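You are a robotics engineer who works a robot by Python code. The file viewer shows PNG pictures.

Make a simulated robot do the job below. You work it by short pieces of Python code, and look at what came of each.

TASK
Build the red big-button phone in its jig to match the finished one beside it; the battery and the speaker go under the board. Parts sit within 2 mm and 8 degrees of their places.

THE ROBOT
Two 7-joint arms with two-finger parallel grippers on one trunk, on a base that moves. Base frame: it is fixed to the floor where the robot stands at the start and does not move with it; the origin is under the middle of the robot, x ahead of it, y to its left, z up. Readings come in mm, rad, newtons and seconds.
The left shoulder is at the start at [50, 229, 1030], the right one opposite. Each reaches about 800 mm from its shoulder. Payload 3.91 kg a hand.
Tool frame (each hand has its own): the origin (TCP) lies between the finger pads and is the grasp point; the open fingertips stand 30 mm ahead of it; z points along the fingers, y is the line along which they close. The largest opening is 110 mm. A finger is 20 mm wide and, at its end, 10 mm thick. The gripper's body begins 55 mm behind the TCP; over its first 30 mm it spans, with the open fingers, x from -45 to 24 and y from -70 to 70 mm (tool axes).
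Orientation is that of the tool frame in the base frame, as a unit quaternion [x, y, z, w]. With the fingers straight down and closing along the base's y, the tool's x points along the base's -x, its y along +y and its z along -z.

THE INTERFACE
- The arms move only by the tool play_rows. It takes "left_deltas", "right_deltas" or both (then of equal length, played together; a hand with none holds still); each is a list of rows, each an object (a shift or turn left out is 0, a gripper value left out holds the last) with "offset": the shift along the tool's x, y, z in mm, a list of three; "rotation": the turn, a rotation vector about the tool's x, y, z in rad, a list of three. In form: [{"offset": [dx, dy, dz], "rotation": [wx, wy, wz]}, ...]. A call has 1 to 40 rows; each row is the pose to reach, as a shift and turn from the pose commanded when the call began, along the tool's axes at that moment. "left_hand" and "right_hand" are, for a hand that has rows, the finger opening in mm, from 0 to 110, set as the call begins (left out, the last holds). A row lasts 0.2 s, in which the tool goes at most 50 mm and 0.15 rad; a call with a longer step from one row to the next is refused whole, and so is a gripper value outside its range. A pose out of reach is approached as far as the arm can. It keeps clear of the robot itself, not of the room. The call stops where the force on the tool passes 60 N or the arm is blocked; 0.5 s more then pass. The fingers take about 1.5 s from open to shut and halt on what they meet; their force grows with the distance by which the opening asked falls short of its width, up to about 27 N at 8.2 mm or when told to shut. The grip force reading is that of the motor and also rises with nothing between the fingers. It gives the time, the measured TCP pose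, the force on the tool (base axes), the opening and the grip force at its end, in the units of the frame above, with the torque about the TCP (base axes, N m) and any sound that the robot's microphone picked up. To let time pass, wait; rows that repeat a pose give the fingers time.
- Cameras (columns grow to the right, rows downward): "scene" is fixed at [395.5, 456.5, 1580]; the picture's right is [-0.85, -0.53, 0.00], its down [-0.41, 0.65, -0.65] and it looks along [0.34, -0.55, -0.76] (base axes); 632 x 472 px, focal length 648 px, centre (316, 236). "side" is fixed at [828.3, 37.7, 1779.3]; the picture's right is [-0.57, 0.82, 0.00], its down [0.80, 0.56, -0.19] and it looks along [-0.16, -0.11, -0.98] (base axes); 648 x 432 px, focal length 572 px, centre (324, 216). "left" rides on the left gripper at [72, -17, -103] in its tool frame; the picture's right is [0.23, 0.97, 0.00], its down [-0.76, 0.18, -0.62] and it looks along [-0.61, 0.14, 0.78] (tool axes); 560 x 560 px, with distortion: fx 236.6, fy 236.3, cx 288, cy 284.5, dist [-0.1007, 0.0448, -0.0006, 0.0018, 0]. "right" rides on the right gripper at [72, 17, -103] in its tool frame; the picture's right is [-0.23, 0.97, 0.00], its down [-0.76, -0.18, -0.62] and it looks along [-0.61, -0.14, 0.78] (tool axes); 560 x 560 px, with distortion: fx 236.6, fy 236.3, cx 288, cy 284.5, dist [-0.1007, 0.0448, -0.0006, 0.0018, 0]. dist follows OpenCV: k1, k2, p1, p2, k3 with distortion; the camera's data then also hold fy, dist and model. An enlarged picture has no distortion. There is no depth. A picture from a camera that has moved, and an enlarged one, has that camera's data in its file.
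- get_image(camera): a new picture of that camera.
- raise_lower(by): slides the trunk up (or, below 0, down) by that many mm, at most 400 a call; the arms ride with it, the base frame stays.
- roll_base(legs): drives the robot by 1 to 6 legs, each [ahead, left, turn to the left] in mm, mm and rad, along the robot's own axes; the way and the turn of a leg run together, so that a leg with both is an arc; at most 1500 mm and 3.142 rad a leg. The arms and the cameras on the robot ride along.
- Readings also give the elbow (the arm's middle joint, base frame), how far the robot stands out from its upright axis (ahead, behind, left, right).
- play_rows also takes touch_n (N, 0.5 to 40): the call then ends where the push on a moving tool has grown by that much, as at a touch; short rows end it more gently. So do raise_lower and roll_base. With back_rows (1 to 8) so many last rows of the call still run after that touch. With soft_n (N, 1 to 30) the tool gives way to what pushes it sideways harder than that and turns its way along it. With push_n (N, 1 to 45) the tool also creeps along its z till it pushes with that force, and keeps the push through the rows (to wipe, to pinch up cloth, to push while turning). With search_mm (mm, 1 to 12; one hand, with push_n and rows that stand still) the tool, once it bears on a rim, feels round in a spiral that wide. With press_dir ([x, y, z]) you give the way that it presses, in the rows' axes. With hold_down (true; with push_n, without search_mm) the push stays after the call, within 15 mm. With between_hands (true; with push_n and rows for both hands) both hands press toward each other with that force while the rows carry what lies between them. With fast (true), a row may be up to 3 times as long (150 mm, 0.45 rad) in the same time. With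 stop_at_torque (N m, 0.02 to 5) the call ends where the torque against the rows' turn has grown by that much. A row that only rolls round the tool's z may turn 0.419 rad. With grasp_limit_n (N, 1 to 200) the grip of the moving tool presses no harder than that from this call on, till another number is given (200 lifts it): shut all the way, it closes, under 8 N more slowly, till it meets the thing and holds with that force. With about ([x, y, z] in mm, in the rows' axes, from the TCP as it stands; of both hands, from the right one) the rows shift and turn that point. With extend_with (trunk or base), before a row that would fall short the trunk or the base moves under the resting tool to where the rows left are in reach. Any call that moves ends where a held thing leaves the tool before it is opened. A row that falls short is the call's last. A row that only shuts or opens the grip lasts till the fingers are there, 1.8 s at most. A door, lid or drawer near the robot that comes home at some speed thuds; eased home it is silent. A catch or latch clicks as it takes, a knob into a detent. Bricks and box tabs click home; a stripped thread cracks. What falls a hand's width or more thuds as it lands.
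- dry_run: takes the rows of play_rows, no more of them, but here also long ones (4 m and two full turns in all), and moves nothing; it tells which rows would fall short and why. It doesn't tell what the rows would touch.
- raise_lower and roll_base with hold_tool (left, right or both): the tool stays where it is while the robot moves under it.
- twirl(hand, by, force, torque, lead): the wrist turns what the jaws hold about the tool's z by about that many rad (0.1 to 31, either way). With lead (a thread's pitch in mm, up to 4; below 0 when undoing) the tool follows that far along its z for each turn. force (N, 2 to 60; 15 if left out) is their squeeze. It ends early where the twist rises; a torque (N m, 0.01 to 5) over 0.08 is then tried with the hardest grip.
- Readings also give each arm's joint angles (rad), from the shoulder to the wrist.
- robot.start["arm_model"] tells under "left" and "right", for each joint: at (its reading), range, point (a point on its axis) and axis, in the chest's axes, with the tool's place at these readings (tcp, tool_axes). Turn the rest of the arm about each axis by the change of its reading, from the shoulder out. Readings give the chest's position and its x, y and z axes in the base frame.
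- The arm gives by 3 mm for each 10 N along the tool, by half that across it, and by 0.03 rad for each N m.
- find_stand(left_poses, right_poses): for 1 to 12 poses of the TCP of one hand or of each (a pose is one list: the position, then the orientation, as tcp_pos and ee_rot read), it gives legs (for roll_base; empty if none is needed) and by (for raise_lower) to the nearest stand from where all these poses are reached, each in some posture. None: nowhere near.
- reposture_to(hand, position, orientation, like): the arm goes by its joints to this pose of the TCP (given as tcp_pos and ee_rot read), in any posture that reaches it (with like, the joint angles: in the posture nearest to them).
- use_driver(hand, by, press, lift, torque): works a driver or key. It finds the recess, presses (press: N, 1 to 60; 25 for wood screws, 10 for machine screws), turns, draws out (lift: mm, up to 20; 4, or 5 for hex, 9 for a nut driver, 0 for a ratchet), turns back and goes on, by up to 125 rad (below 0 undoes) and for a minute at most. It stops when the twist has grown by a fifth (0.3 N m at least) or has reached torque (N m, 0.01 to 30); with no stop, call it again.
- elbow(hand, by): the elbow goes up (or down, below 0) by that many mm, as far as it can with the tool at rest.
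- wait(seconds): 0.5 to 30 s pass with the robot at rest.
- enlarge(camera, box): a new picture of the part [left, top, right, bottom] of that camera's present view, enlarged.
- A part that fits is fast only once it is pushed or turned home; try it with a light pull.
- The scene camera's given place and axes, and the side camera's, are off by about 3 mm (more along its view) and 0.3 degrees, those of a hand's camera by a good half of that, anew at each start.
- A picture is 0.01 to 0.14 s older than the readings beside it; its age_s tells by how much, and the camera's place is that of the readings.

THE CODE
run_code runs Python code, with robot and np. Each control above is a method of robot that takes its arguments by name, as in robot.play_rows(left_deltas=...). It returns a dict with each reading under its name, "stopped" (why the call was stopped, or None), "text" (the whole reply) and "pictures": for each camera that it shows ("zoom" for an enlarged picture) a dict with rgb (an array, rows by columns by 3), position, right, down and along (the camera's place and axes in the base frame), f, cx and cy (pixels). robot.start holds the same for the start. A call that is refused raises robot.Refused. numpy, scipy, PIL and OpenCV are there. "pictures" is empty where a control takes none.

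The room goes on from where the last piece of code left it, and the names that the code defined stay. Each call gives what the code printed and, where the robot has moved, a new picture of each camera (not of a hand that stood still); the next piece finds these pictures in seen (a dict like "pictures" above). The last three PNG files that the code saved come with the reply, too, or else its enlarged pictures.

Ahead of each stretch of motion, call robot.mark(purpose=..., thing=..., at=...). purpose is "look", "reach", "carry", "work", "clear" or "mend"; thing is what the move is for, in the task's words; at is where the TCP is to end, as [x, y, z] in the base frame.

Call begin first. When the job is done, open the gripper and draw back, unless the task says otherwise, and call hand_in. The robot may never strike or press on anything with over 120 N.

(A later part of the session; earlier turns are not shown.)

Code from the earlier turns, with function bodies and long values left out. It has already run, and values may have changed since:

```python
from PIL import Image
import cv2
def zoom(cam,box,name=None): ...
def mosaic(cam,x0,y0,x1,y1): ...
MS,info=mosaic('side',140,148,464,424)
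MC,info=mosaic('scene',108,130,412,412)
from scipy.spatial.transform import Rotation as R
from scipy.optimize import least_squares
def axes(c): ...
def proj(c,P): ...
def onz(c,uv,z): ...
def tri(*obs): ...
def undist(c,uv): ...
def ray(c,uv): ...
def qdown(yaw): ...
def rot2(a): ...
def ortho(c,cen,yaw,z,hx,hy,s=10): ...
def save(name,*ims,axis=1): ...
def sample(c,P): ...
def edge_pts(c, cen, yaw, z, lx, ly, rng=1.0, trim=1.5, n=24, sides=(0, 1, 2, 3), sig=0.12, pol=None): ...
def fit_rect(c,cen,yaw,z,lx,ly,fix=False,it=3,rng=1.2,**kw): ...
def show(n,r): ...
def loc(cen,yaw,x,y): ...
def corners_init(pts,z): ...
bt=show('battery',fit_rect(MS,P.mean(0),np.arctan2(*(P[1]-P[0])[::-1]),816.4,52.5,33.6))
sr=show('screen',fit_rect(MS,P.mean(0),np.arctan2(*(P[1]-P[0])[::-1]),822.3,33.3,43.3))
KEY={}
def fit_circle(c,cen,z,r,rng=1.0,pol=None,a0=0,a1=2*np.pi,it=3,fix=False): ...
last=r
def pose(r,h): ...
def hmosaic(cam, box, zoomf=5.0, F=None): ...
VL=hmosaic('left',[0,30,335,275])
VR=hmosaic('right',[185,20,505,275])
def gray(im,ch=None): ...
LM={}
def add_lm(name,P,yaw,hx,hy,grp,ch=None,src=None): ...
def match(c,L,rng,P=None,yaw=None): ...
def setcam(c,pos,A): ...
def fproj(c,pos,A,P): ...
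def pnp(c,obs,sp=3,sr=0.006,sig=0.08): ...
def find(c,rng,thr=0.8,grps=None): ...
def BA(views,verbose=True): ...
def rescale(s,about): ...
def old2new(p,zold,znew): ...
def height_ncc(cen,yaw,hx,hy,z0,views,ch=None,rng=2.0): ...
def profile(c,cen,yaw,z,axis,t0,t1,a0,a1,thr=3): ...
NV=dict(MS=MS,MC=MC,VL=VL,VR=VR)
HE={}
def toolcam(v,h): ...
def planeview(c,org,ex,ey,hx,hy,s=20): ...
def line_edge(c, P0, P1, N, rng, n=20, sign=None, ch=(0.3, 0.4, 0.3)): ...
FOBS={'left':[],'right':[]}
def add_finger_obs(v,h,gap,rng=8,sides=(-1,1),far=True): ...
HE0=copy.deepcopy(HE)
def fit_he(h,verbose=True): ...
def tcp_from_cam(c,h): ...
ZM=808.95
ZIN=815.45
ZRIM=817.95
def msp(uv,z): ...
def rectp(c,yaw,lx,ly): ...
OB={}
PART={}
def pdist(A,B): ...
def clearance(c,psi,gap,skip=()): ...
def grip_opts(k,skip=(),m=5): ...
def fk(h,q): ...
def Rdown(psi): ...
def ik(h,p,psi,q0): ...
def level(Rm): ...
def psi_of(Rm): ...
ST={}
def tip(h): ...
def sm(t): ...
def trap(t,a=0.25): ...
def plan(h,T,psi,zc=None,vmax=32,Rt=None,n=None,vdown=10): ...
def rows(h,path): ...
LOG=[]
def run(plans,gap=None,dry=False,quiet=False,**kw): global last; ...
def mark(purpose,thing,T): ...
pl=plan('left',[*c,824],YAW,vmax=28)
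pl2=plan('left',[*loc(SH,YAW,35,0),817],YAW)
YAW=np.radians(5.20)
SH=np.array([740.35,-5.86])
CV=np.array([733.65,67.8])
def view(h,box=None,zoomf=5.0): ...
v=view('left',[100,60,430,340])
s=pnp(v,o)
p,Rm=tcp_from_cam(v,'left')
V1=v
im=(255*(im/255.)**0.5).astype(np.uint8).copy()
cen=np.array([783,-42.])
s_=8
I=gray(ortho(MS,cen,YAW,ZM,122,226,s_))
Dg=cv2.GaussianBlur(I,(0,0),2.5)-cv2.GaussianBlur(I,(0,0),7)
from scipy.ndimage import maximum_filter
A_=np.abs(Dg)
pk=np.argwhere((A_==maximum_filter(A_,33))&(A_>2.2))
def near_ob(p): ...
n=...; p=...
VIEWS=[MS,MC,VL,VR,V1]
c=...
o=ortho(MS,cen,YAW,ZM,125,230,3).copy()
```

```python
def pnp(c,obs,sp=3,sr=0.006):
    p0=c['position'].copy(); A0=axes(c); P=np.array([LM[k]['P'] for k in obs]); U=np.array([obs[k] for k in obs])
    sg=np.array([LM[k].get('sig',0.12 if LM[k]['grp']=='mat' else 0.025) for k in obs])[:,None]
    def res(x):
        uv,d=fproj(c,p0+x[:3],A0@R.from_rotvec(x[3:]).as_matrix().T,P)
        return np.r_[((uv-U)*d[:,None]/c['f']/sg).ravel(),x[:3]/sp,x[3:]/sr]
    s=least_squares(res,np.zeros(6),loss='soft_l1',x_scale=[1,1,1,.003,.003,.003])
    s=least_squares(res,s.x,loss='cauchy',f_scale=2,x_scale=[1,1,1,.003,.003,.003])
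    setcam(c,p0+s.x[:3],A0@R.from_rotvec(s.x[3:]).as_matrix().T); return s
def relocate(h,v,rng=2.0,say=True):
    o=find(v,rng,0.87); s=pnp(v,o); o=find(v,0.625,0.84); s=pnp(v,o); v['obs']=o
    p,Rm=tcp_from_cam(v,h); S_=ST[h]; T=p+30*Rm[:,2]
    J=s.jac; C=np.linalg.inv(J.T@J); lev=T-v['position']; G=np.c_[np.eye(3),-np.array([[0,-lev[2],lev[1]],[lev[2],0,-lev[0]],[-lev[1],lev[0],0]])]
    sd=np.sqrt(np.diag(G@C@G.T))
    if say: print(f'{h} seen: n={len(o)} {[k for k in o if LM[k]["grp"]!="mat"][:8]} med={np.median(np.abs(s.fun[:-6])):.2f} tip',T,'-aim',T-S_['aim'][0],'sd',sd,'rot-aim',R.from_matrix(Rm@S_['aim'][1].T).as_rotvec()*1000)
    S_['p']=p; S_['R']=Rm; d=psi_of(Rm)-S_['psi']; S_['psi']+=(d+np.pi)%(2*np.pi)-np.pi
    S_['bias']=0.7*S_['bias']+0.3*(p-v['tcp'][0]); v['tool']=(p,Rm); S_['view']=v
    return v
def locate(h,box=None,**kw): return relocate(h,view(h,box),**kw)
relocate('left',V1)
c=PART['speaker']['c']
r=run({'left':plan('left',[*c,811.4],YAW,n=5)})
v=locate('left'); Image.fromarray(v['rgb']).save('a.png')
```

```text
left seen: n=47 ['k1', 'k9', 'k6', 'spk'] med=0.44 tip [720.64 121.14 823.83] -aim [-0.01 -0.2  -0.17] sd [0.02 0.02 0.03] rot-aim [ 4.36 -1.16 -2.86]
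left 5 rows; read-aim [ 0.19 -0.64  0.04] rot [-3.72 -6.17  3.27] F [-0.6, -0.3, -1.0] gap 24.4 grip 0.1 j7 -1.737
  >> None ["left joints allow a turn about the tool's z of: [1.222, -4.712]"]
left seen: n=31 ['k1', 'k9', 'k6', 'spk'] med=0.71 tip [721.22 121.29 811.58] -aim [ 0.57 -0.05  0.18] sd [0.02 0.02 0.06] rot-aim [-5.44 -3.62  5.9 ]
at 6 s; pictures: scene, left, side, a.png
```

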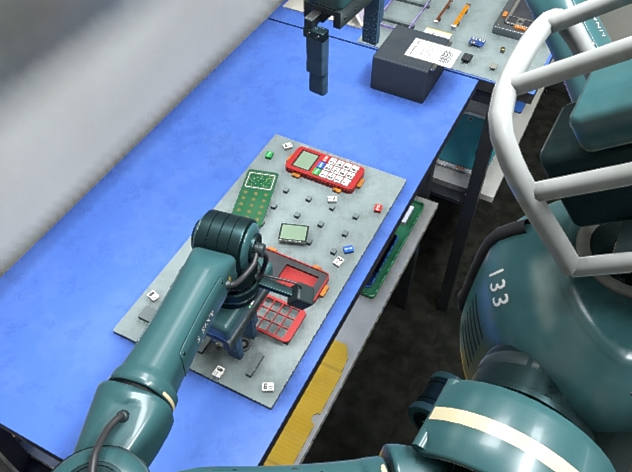

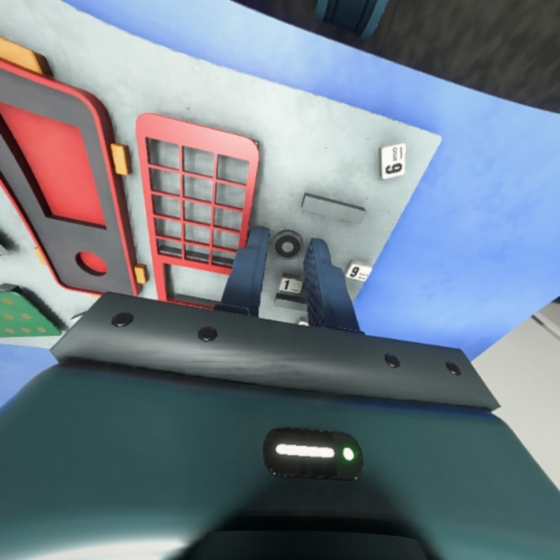

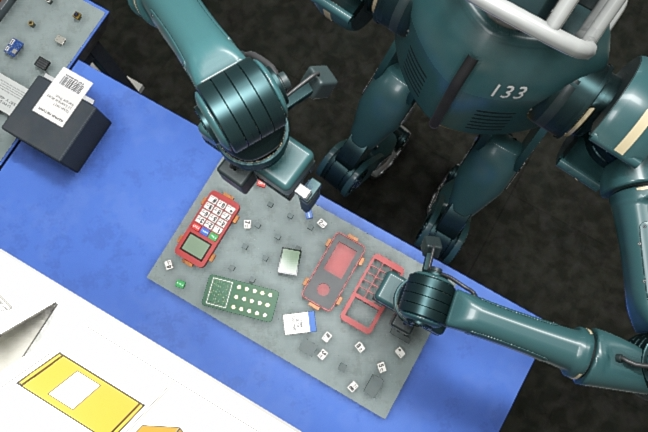

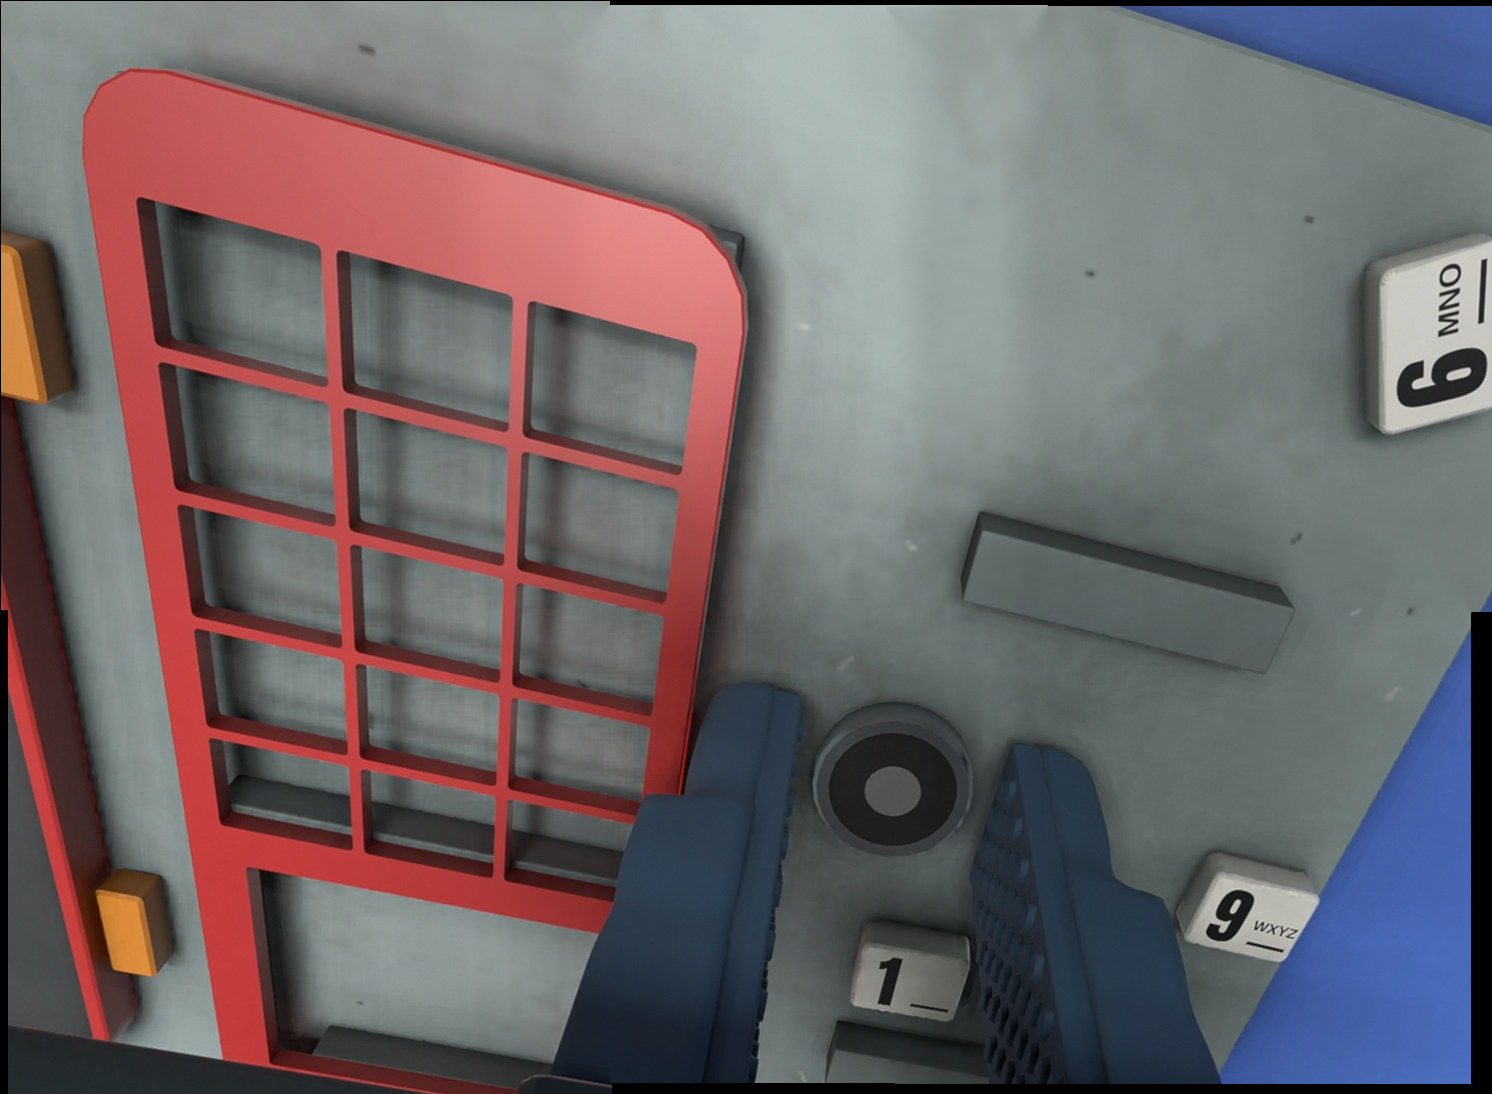

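```python
def hold(h,n=1): return [(tip(h),ST[h]['R'].copy())]*n,ST[h]['psi']
r=run({'left':hold('left',1)},gap={'left':0},grasp_limit_n=5)
print(r['clock'],r['left_joint angles'],LOG[-2]['left_joint angles'],LOG[-3]['left_joint angles'])
LM['spk']['on']=False
v=locate('left')
m=match(v,LM['spk'],2); print(m[1:],m[2]-LM['spk']['P'])
p,Rm=v['tool']; inh=(m[2]-p)@Rm; print('in hand',inh)
Image.fromarray(v['rgb'][550:1050,600:1200]).save('a.png')
```

```text
left 1 rows; read-aim [-0.09 -0.42 -0.3 ] rot [-2.75  7.24 -0.66] F [0.2, -0.1, 0.0] gap 18.9 grip 7.0 j7 -1.744
  >> None ["left joints allow a turn about the tool's z of: [1.222, -4.712]"]
6.8 [1.649, 0.691, -1.66, 1.99, -1.529, 1.503, -1.744] [1.651, 0.689, -1.662, 1.995, -1.534, 1.504, -1.737] [1.677, 0.684, -1.649, 1.99, -1.503, 1.531, -1.745]
left seen: n=32 ['k1', 'k9', 'k6'] med=0.52 tip [721.25 121.34 811.43] -aim [ 0.03  0.05 -0.15] sd [0.02 0.02 0.07] rot-aim [-3.9   7.15  1.02]
(0.9942962527275085, array([720.7 , 121.36, 813.87])) [0.04 0.02 0.  ]
in hand [ 0.57  0.05 27.57]
at 7 s; pictures: scene, left, side, a.png
```

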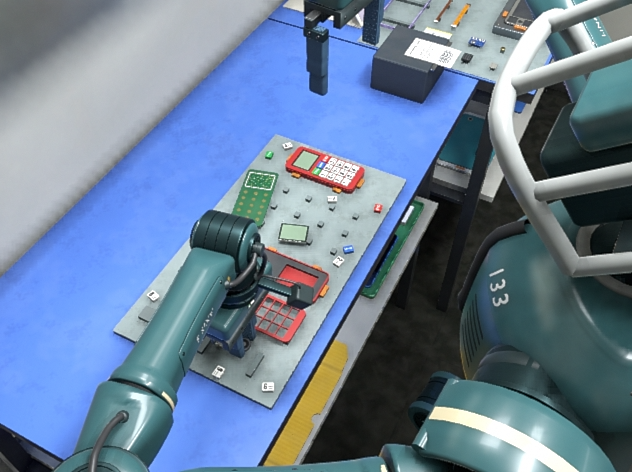

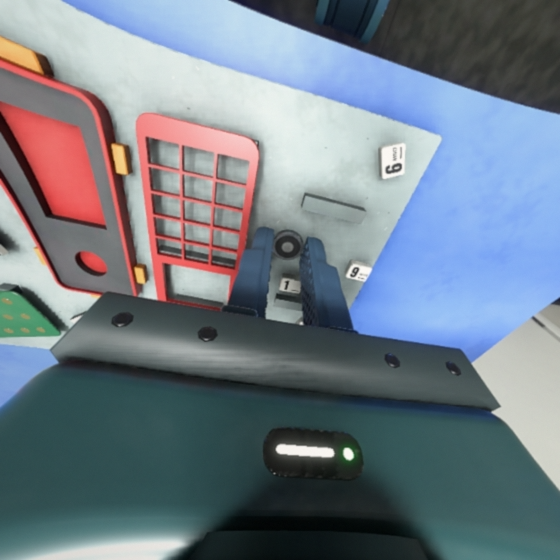

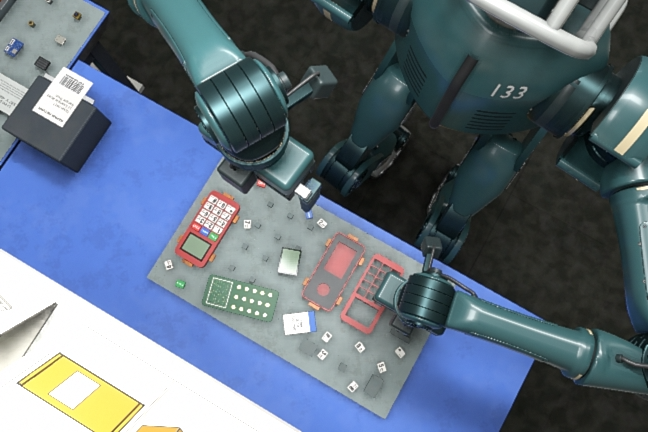

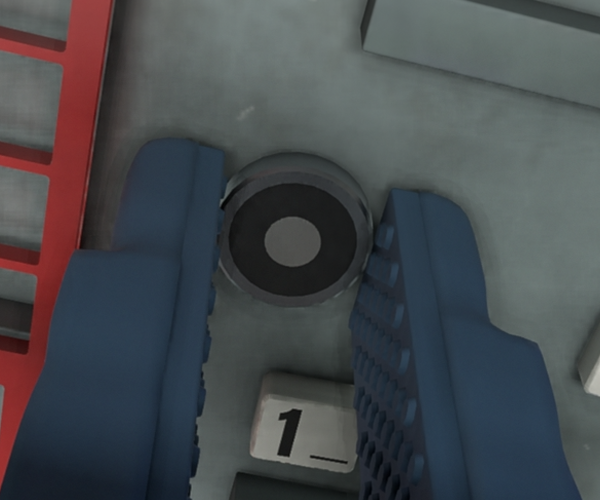

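```python
ERR=[]
for h in ST: ST[h]['ep']=np.zeros(3); ST[h]['er']=np.zeros(3)
ST['left']['ep']=np.array([0.66,-0.05,-0.14]); ST['left']['er']=np.array([-5.0,2.4,4.0])/1000
ERR+=[('left','hover',np.array([-.05,-.33,-.17]),np.array([4.4,-1.2,-2.9])),('left','down',np.array([.42,-.22,.01]),np.array([-1.1,-4.8,3.0])),('left','close',np.array([.66,-.05,-.14]),np.array([-5,2.4,4.]))]
def nudge(h,dp,dr):
    s=ST[h]; s['p']=s['p']+dp; s['ep']=s['ep']+dp; s['er']=s['er']+dr; s['R']=R.from_rotvec(dr).as_matrix()@s['R']; s['psi']+=dr[2]
def relocate(h,v,rng=2.0,say=True,gp=1.0,gr=0.35,tag=''):
    o=find(v,rng,0.87); s=pnp(v,o); o=find(v,0.625,0.84); s=pnp(v,o); v['obs']=o
    p,Rm=tcp_from_cam(v,h); S_=ST[h]; T=p+30*Rm[:,2]
    J=s.jac; C=np.linalg.inv(J.T@J); lev=T-v['position']; G=np.c_[np.eye(3),-np.array([[0,-lev[2],lev[1]],[lev[2],0,-lev[0]],[-lev[1],lev[0],0]])]
    sd=np.sqrt(np.diag(G@C@G.T)); dp=p-S_['p']; dr=R.from_matrix(Rm@S_['R'].T).as_rotvec()
    ERR.append((h,tag,S_['ep']+dp,(S_['er']+dr)*1000))
    if say: print(f'{h} seen: n={len(o)}/{sum(LM[k]["grp"]!="mat" for k in o)} med={np.median(np.abs(s.fun[:-6])):.2f} tip',T,'-aim',T-S_['aim'][0],'sd',sd,'rot-aim',R.from_matrix(Rm@S_['aim'][1].T).as_rotvec()*1000,'| e',ERR[-1][2],ERR[-1][3])
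    nudge(h,dp*gp,dr*gr)
    S_['bias']=0.7*S_['bias']+0.3*(p-v['tcp'][0]); v['tool']=(p,Rm); S_['view']=v
    return v
nudge('left',np.array([-.3,-.15,0]),np.array([-.6,-1.2,1.4])/1000-ST['left']['er'])
# held part: point (top centre) in tool frame, and its yaw relative to the hand
HELD={'left':dict(name='speaker',pt=inh,dyaw=0,th=5.0)}
def tip_for(h,c,ztop,psi):
    return np.array([c[0],c[1],ztop])+Rdown(psi)@(np.array([0,0,30])-HELD[h]['pt'])
HOLE=loc(SH,YAW,35,0); print(HOLE)
T=tip_for('left',HOLE,ZIN+5+1.8,YAW)
mark('carry','speaker',T-[0,0,4])
r=run({'left':plan('left',T,YAW,zc=834,vmax=26)})
v=locate('left',tag='carry'); Image.fromarray(v['rgb']).save('a.png')
p,Rm=v['tool']; Q=p+Rm@inh; m=match(v,LM['spk'],2,P=Q); print('speaker',Q,m[1:],'off hole',m[2][:2]-HOLE)
```

```text
[775.21  -2.69]
left 12 rows; read-aim [0.05 0.69 0.01] rot [ 2.18 -3.9   1.27] F [0.2, 0.3, -0.3] gap 18.9 grip 7.3 j7 -1.752
  >> None ["left joints allow a turn about the tool's z of: [1.222, -4.712]"]
left seen: n=32/5 med=0.55 tip [776.38  -2.73 819.76] -aim [ 0.6  -0.05 -0.06] sd [0.06 0.05 0.1 ] rot-aim [-0.27 -2.    1.67] | e [ 0.9  -0.24 -0.2 ] [-0.87 -3.2   3.07]
speaker [775.8   -2.74 822.19] (0.9954425692558289, array([775.8 ,  -2.75, 822.19])) off hole [ 0.59 -0.06]
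at 10 s; pictures: scene, left, side, a.png
```

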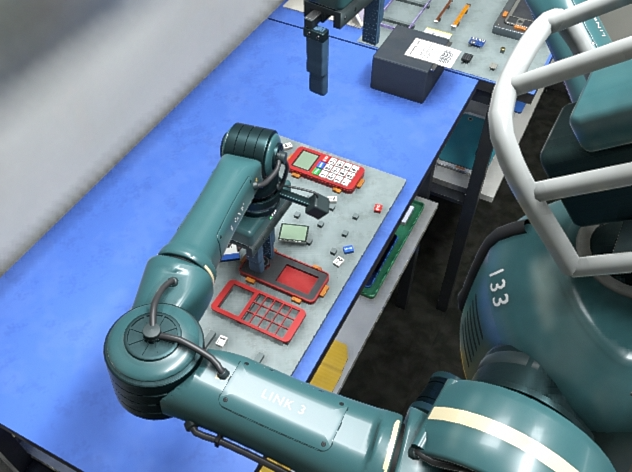

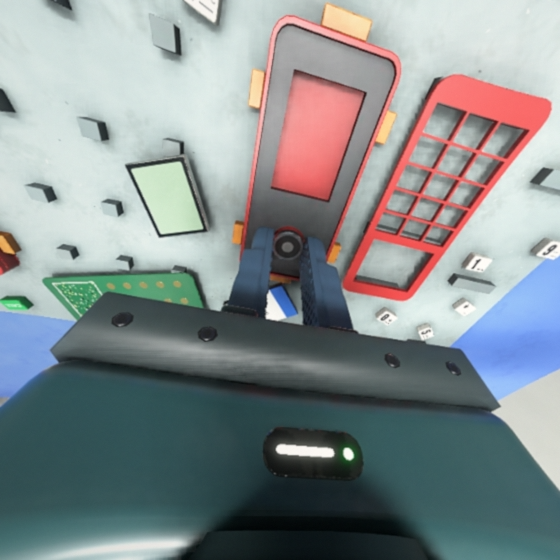

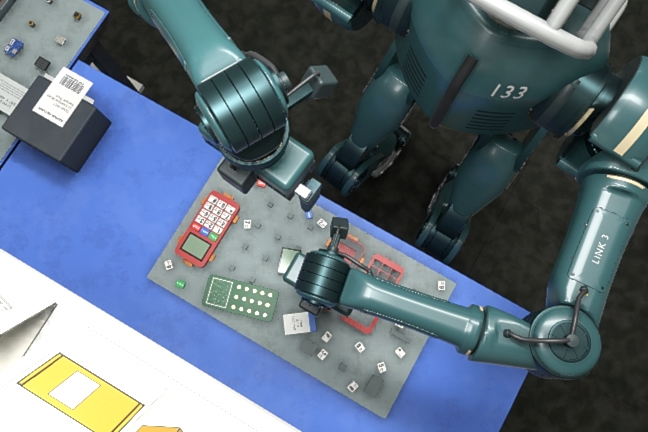

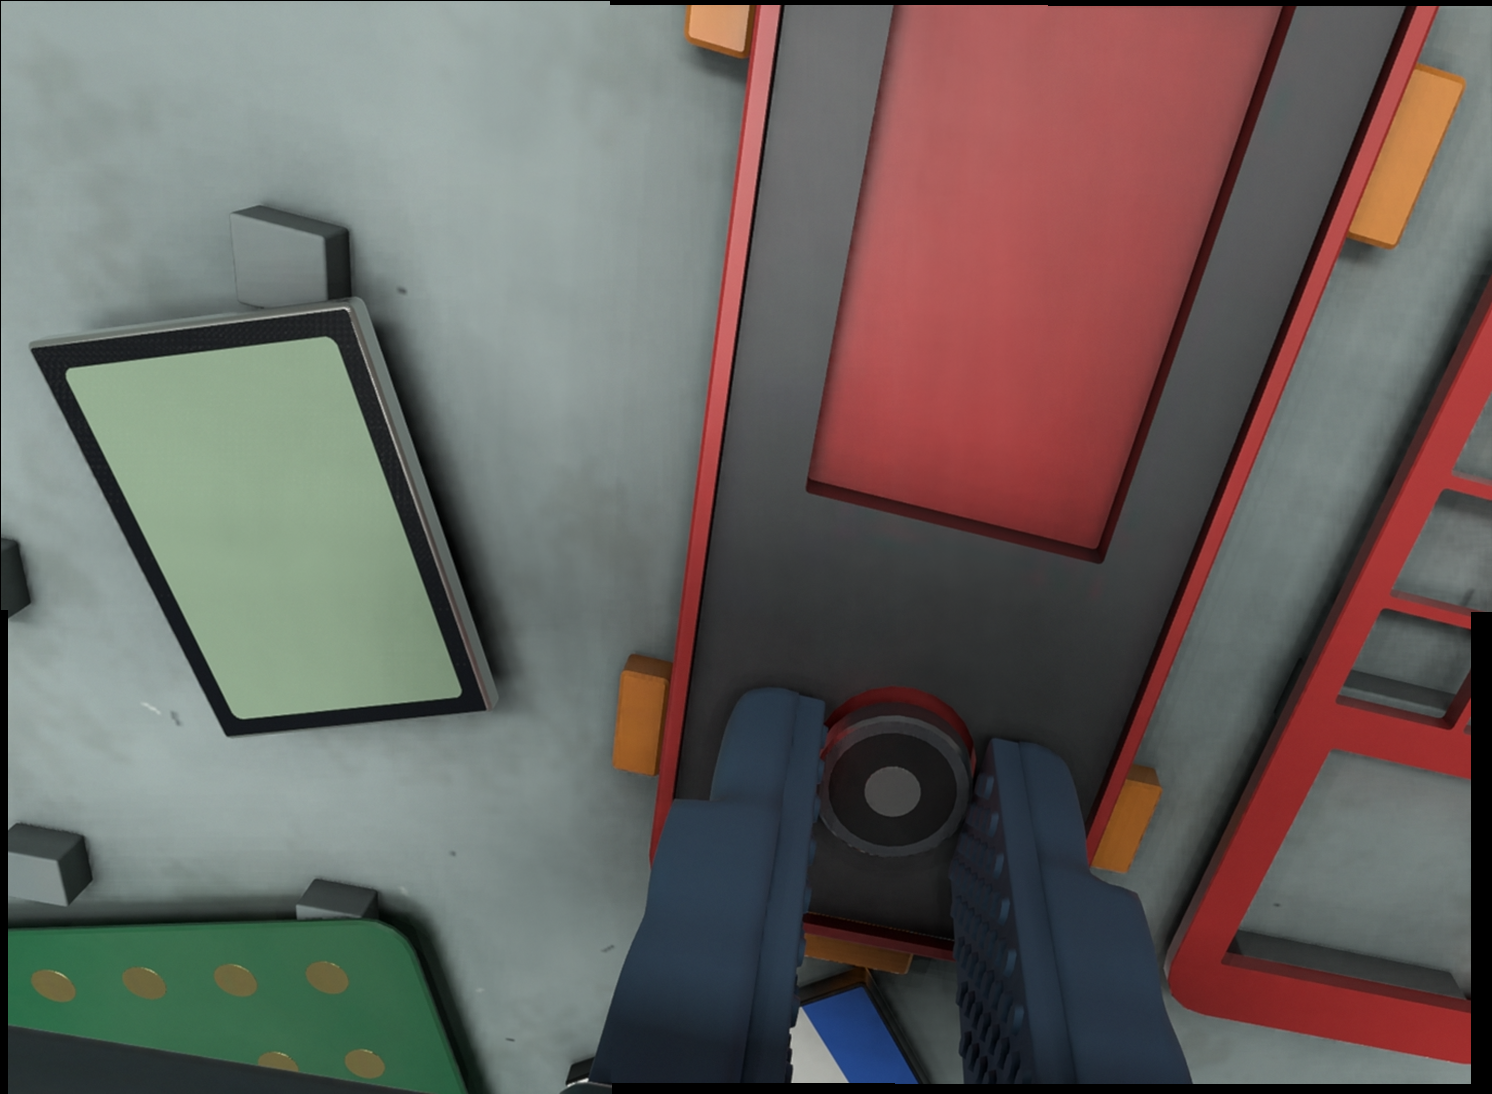

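```python
show('pocket',fit_rect(v,loc(SH,YAW,-22,0),YAW,ZIN,53.8,34.8,rng=.5,sides=(0,1,3),fix=True,trim=10)); print(loc(SH,YAW,-22,0))
def descend(h,T,psi,n1=2,dz1=0.8,step=0.6,Rt=None):
    T0=tip(h); T=np.array(T,float)
    path,_=plan(h,[T[0],T[1],T0[2]-dz1],psi,n=n1,Rt=Rt); z=T0[2]-dz1; n=max(1,int(np.ceil((z-T[2])/step)))
    Rm=path[-1][1]
    return path+[(np.array([T[0],T[1],z+(T[2]-z)*(i+1)/n]),Rm) for i in range(n)],psi
T=tip_for('left',HOLE,ZIN+5,YAW); T[2]=ZIN-0.8
r=run({'left':descend('left',T,YAW)},touch_n=2.0)
print(r['text'])
v=locate('left',tag='insert'); Image.fromarray(v['rgb'][500:1050,600:1200]).save('a.png')
p,Rm=v['tool']; Q=p+Rm@inh; m=match(v,LM['spk'],2,P=Q); print('speaker',Q,m[1:],'off hole',m[2][:2]-HOLE)
```

```text
pocket     c=(718.41,-7.89) yaw=5.20 size=53.80x34.80 e=0.005
[718.44  -7.85]
left 10 rows; read-aim [-0.6   0.97  0.06] rot [ 2.18 -3.9   1.27] F [0.0, -0.5, -0.1] gap 18.9 grip 6.5 j7 -1.749
  >> stopped in row 10 (left hand): the force on the tool changed by as much as was asked; the commanded pose now lies on the row's line, as far along as the tool got ["left joints allow a turn about the tool's z of: [1.222, -4.712]", "stopped in row 10 (left hand): the force on the tool changed by as much as was asked; the commanded pose now lies on the row's line, as far along as the tool got"]
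clock: 12.3
left_tcp_pos: [776.3, -0.6, 843.9]
left_ee_rot: [-0.046, 0.999, 0.001, 0.002]
left_force: [0.0, -0.5, -0.1]
left_torque: [0.01, 0.02, -0.05]
left_finger_gap: 18.9
left_gripper_force: 6.5
left_joint angles: [1.632, 0.25, -1.632, 1.546, -1.513, 1.525, -1.749]
left_elbow: [675.1, 283.4, 1045.3]
right_tcp_pos: [718.6, -120.6, 1142.4]
right_ee_rot: [0.005, 1.0, 0.001, 0.001]
right_force: [0.0, 0.0, 0.6]
right_torque: [-0.01, 0.02, 0.04]
right_finger_gap: 110.1
right_gripper_force: 0.0
right_joint angles: [2.185, 0.487, -1.424, 1.487, -1.018, 2.011, -1.97]
right_elbow: [595.9, -358.3, 1196.0]
left joints allow a turn about the tool's z of: [1.222, -4.712]
trunk travel left (down, up): [-250.0, 253.0]
robot x, y, heading: [320.2, 0.3, -0.002]
stands out: [503.0, 295.0, 343.0, 423.0]
chest position: [320.1, -1.7, 1028.0]
chest axes: [[1.0, -0.0062, 0.0], [0.0062, 1.0, 0.0], [0.0, 0.0, 1.0]]
stopped in row 10 (left hand): the force on the tool changed by as much as was asked; the commanded pose now lies on the row's line, as far along as the tool got
left seen: n=30/4 med=0.64 tip [775.47  -2.36 815.55] -aim [-0.3   0.32  0.9 ] sd [0.07 0.05 0.13] rot-aim [-0.53 -0.89  1.48] | e [ 1.18 -0.88  0.65] [-1.22 -2.79  3.46]
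speaker [774.9   -2.37 817.99] (0.9956651329994202, array([774.89,  -2.38, 817.99])) off hole [-0.32  0.31]
at 12 s; pictures: scene, left, side, a.png
```

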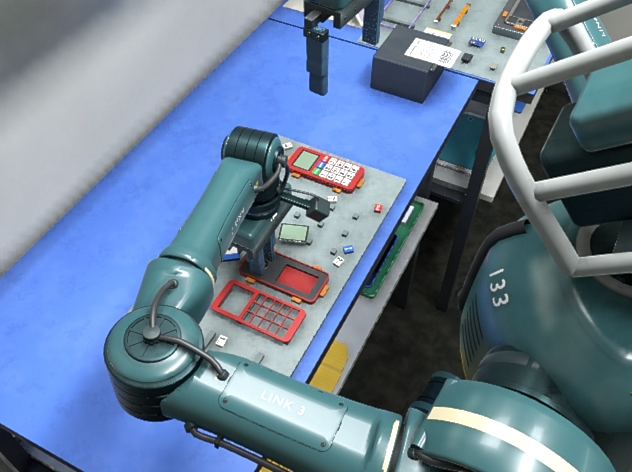

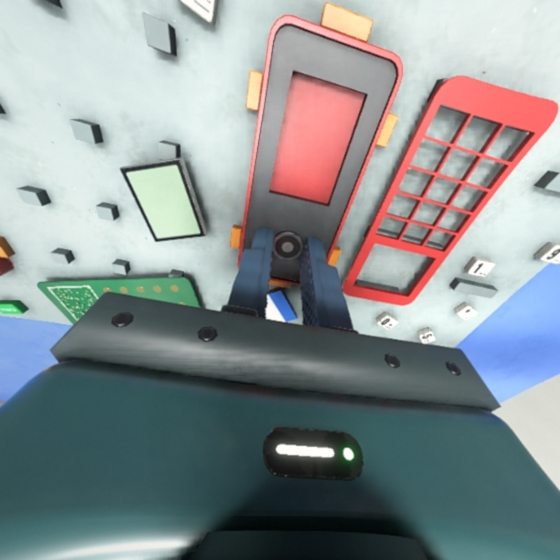

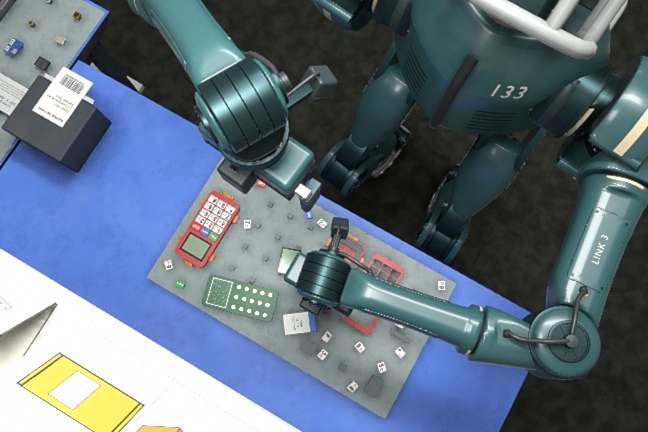

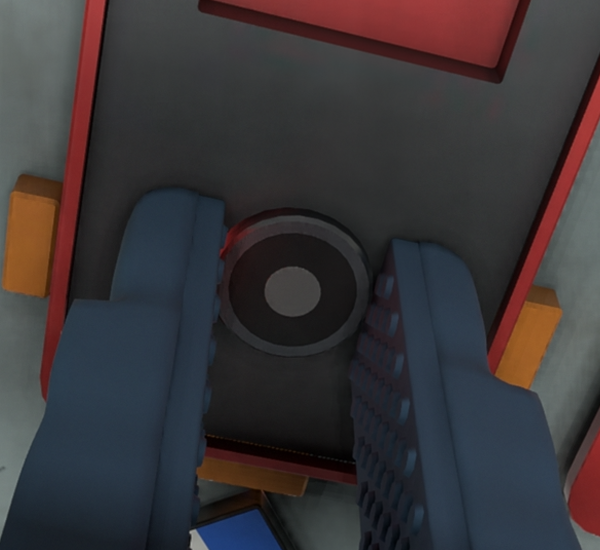

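```python
mark('clear','speaker',tip('left'))
r=run({'left':hold('left',1)},gap={'left':24})
v=locate('left',tag='open'); Image.fromarray(v['rgb'][500:1050,600:1200]).save('a.png')
for z in (815.4,816,817,818):
    m=match(v,LM['spk'],2.5,P=np.array([*HOLE,z])); print(z,m and (round(m[1],4),m[2][:2]-HOLE))
```

```text
left 1 rows; read-aim [-0.19  0.45 -0.59] rot [ 2.36 -3.59  0.75] F [-0.7, 0.0, 0.1] gap 24.2 grip 0.0 j7 -1.749
  >> None ["left joints allow a turn about the tool's z of: [1.222, -4.712]"]
left seen: n=26/4 med=0.63 tip [775.48  -2.32 815.53] -aim [ 0.03  0.04 -0.03] sd [0.07 0.06 0.14] rot-aim [-1.82  0.31  0.02] | e [ 1.21 -0.78  0.62] [-2.7  -1.91  2.53]
815.4 (0.9923, array([-0.36,  0.19]))
816 (0.9905, array([-0.68,  0.08]))
817 (0.9872, array([-1.2 , -0.08]))
818 (0.984, array([-1.73, -0.25]))
at 13 s; pictures: scene, left, side, a.png
```

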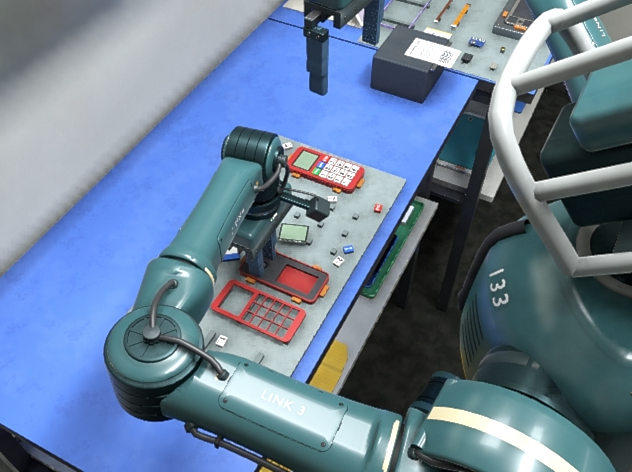

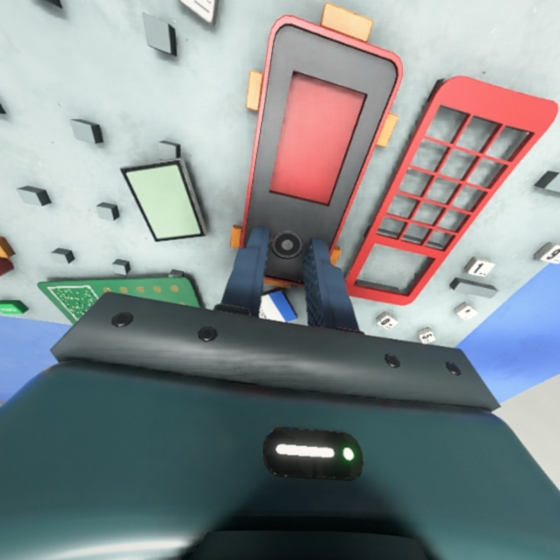

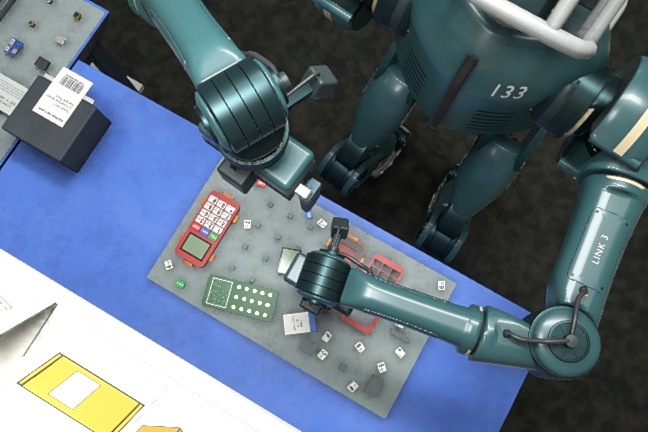

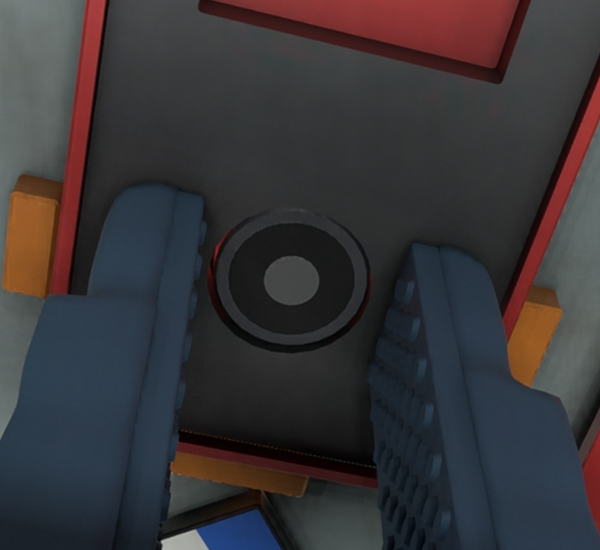

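```python
def delay(h,pl,n): return [(tip(h),ST[h]['R'].copy())]*n+pl[0],pl[1]
OB.pop('speaker')
B=PART['battery']; psiB=B['yaw']-np.pi/2
pl=plan('left',[745,265,880],YAW,zc=880,vmax=36)
pr=delay('right',plan('right',[*B['c'],822],psiB,vmax=32),3)
r=run({'left':pl,'right':pr},dry=True)
if 'every row' in r['text']:
    mark('reach','battery',[*B['c'],812])
    r=run({'left':pl,'right':pr},gap={'right':59})
    v=view('right',[150,90,470,330]); V2=v
    add_finger_obs(v,'right',r['right_finger_gap'],rng=2.9,sides=(-1,),far=True); fit_he('right')
    relocate('right',v,rng=3,tag='hover'); Image.fromarray(v['rgb']).save('a.png')
```

```text
every row is in reach
left 16 rows; read-aim [-0.78  0.69  0.43] rot [ 2.18 -3.9   1.27] F [0.0, 0.4, -0.9] gap 24.2 grip 0.1 j7 -2.155
right 18 rows; read-aim [ 2.08 -0.1   0.29] rot [-1.87 -0.71  0.78] F [0.6, -0.3, -0.3] gap 58.9 grip 0.0 j7 -2.836
  >> None ["left joints allow a turn about the tool's z of: [0.698, -5.061]", "right joints allow a turn about the tool's z of: [6.109, -0.175]"]
right [ 68.3   18.95 -97.18   0.1    0.08   0.32  -1.23] med 0.0404745111062562
right seen: n=41/10 med=0.31 tip [840.92  -5.22 826.42] -aim [-1.82 -1.75  4.42] sd [0.02 0.02 0.03] rot-aim [0.42 4.3  3.35] | e [-1.69 -1.76  4.42] [0.42 4.3  3.35]
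at 17 s; pictures: scene, right, left, side, a.png
```

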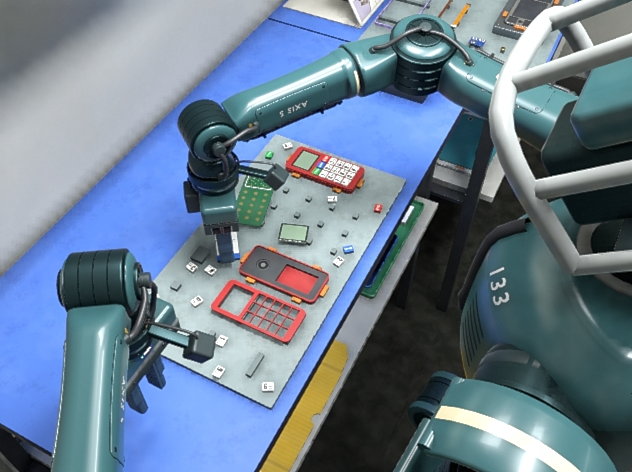

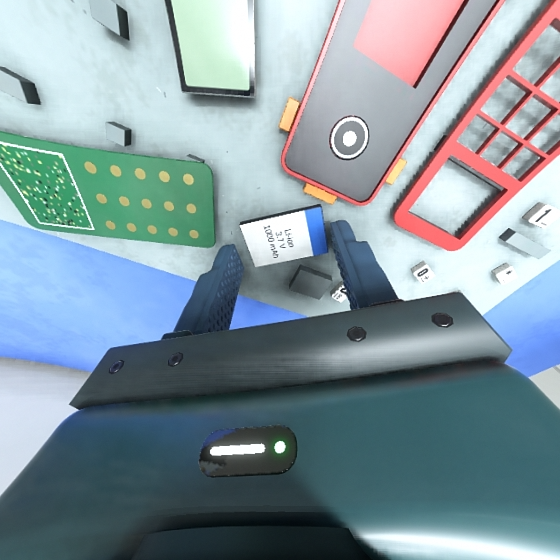

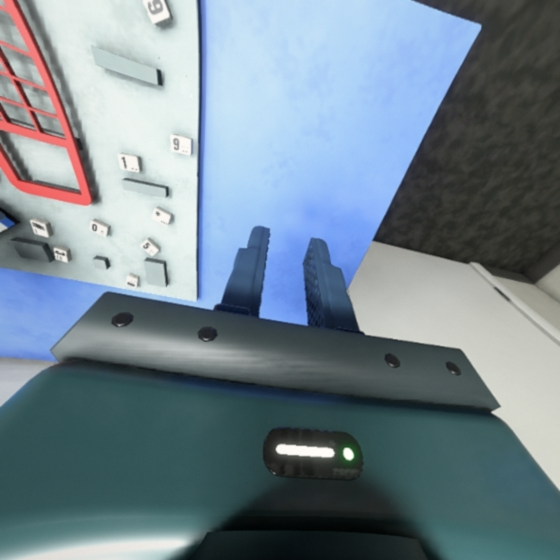

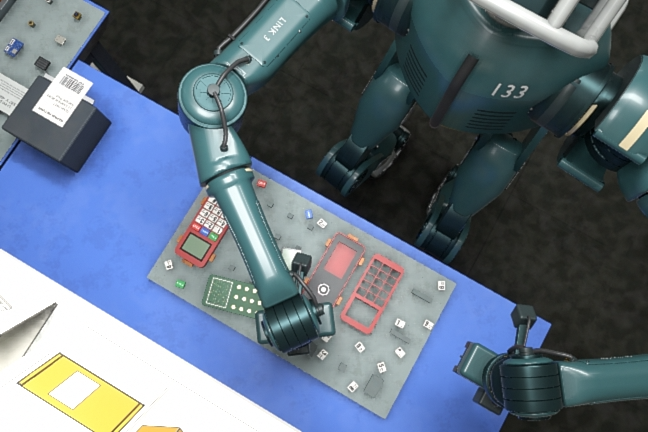

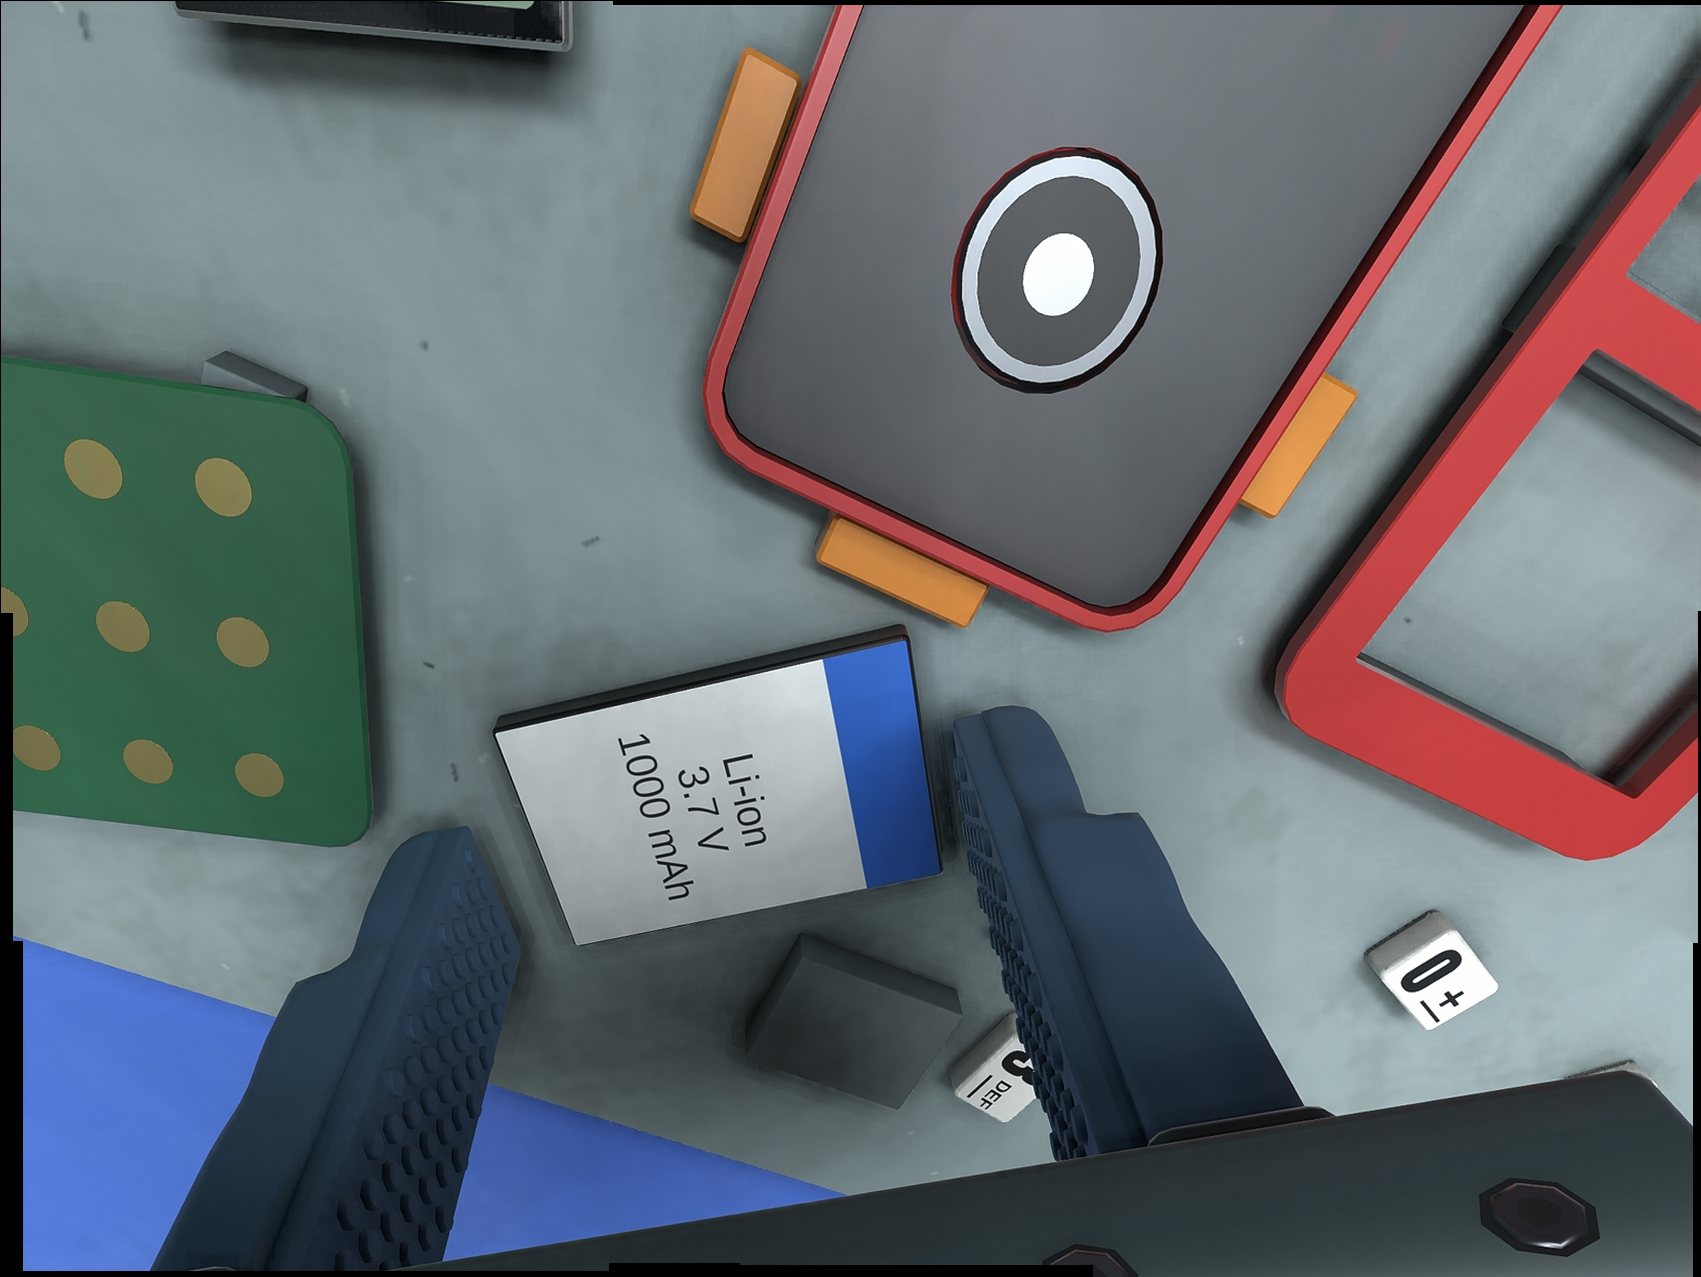

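```python
bad=FOBS['right'][-2:]; FOBS['right']=FOBS['right'][:-2]
def fit_he(h,verbose=True,dg0=0.9,sdg=0.05):
    def res(x):
        t=x[:3]; A=HE0[h]['A']@R.from_rotvec(x[3:6]/100).as_matrix().T; r=[]
        for kind,s,gap,n in FOBS[h]:
            d=np.c_[n,np.ones(len(n))]@A; y=s*(gap/2+x[6])
            a=2 if kind=='tip' else 0; val=30 if kind=='tip' else -10
            e=((val-t[a])*d[:,1]-(y-t[1])*d[:,a])/np.hypot(d[:,1],d[:,a]); r.append(e/(0.1 if kind=='tip' else 0.2))
        r+=[(t-HE0[h]['t'])/2,x[3:6]/100/.003,[(x[6]-dg0)/sdg]]
        return np.concatenate(r)
    s=least_squares(res,np.r_[HE0[h]['t'],0,0,0,dg0],loss='soft_l1')
    HE[h]=dict(t=s.x[:3],A=HE0[h]['A']@R.from_rotvec(s.x[3:6]/100).as_matrix().T,dg=s.x[6])
    if verbose: print(h,s.x,'med',np.median(np.abs(s.fun))*.1)
fit_he('right')
c=toolcam(V2,'right'); ims=[]
for sy in (-1,1):
    im=planeview(c,(0,sy*(29.45+.9),10),(1,0,0),(0,0,1),15,25,15); im=(255*(im/255.)**0.5).astype(np.uint8).copy(); cv2.rectangle(im,(75,-5),(375,675),(255,0,0),1); ims.append(im)
im=V2['rgb'].copy()
for kind,s,gap,n in bad:
    for u in n*V2['f']+[V2['cx']-.5,V2['cy']-.5]: cv2.circle(im,(int(round(u[0])),int(round(u[1]))),1,(255,0,0),-1)
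save('a.png',*ims,cv2.resize(im[800:1150,380:600],None,fx=2.2,fy=2.2))
```

```text
right [  71.71   19.13 -102.27   -0.2     0.03    0.17    0.9 ] med 0.005950168507357614
at 17 s; pictures: a.png
```

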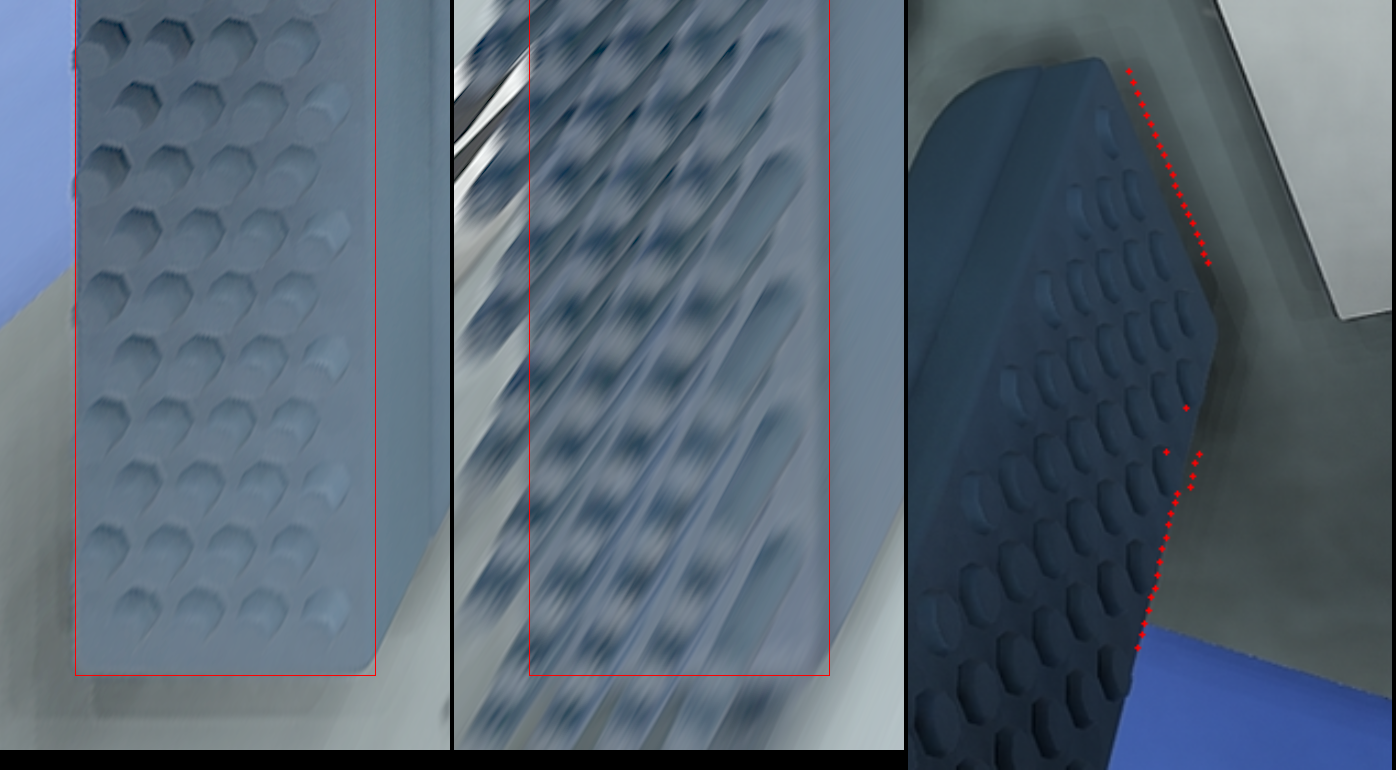

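```python
nudge('right',np.zeros(3),-ST['right']['er']); ERR.pop(); ST['right']['bias']=np.array([-1.2,-2.0,1.0])
relocate('right',V2,tag='hover')
m=match(V2,LM['spk'],2,P=np.array([*HOLE,815.4])); print('speaker off',m[1],m[2][:2]-HOLE)
show('battery',fit_rect(V2,B['c'],B['yaw'],813.96,52.1,33.1,rng=.5,pol=(-1,-1,-1))); print(B['c'],np.degrees(B['yaw']))
r=run({'right':plan('right',[*B['c'],811.9],psiB,n=5)})
v=locate('right',tag='down'); Image.fromarray(v['rgb']).save('a.png')
```

```text
right seen: n=40/10 med=0.35 tip [843.82  -3.52 821.35] -aim [ 1.08 -0.06 -0.65] sd [0.02 0.01 0.03] rot-aim [-2.25  2.78  1.8 ] | e [ 1.17  0.01 -0.65] [-2.25  2.78  1.8 ]
speaker off 0.9879699349403381 [-0.26  0.14]
battery    c=(842.69,-3.48) yaw=131.74 size=51.97x33.00 e=0.010
[842.74  -3.47] 131.7916771643415
right 5 rows; read-aim [1.09 1.05 0.48] rot [-1.87 -0.71  0.78] F [-0.8, -0.2, -0.5] gap 58.9 grip 0.0 j7 -2.831
  >> None ["right joints allow a turn about the tool's z of: [6.109, -0.175]"]
right seen: n=22/6 med=0.33 tip [843.21  -3.49 811.81] -aim [ 0.47 -0.02 -0.09] sd [0.02 0.01 0.03] rot-aim [-1.63  1.79  0.58] | e [ 1.69  0.04 -0.74] [-2.41  2.76  1.21]
at 18 s; pictures: scene, right, side, a.png
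```

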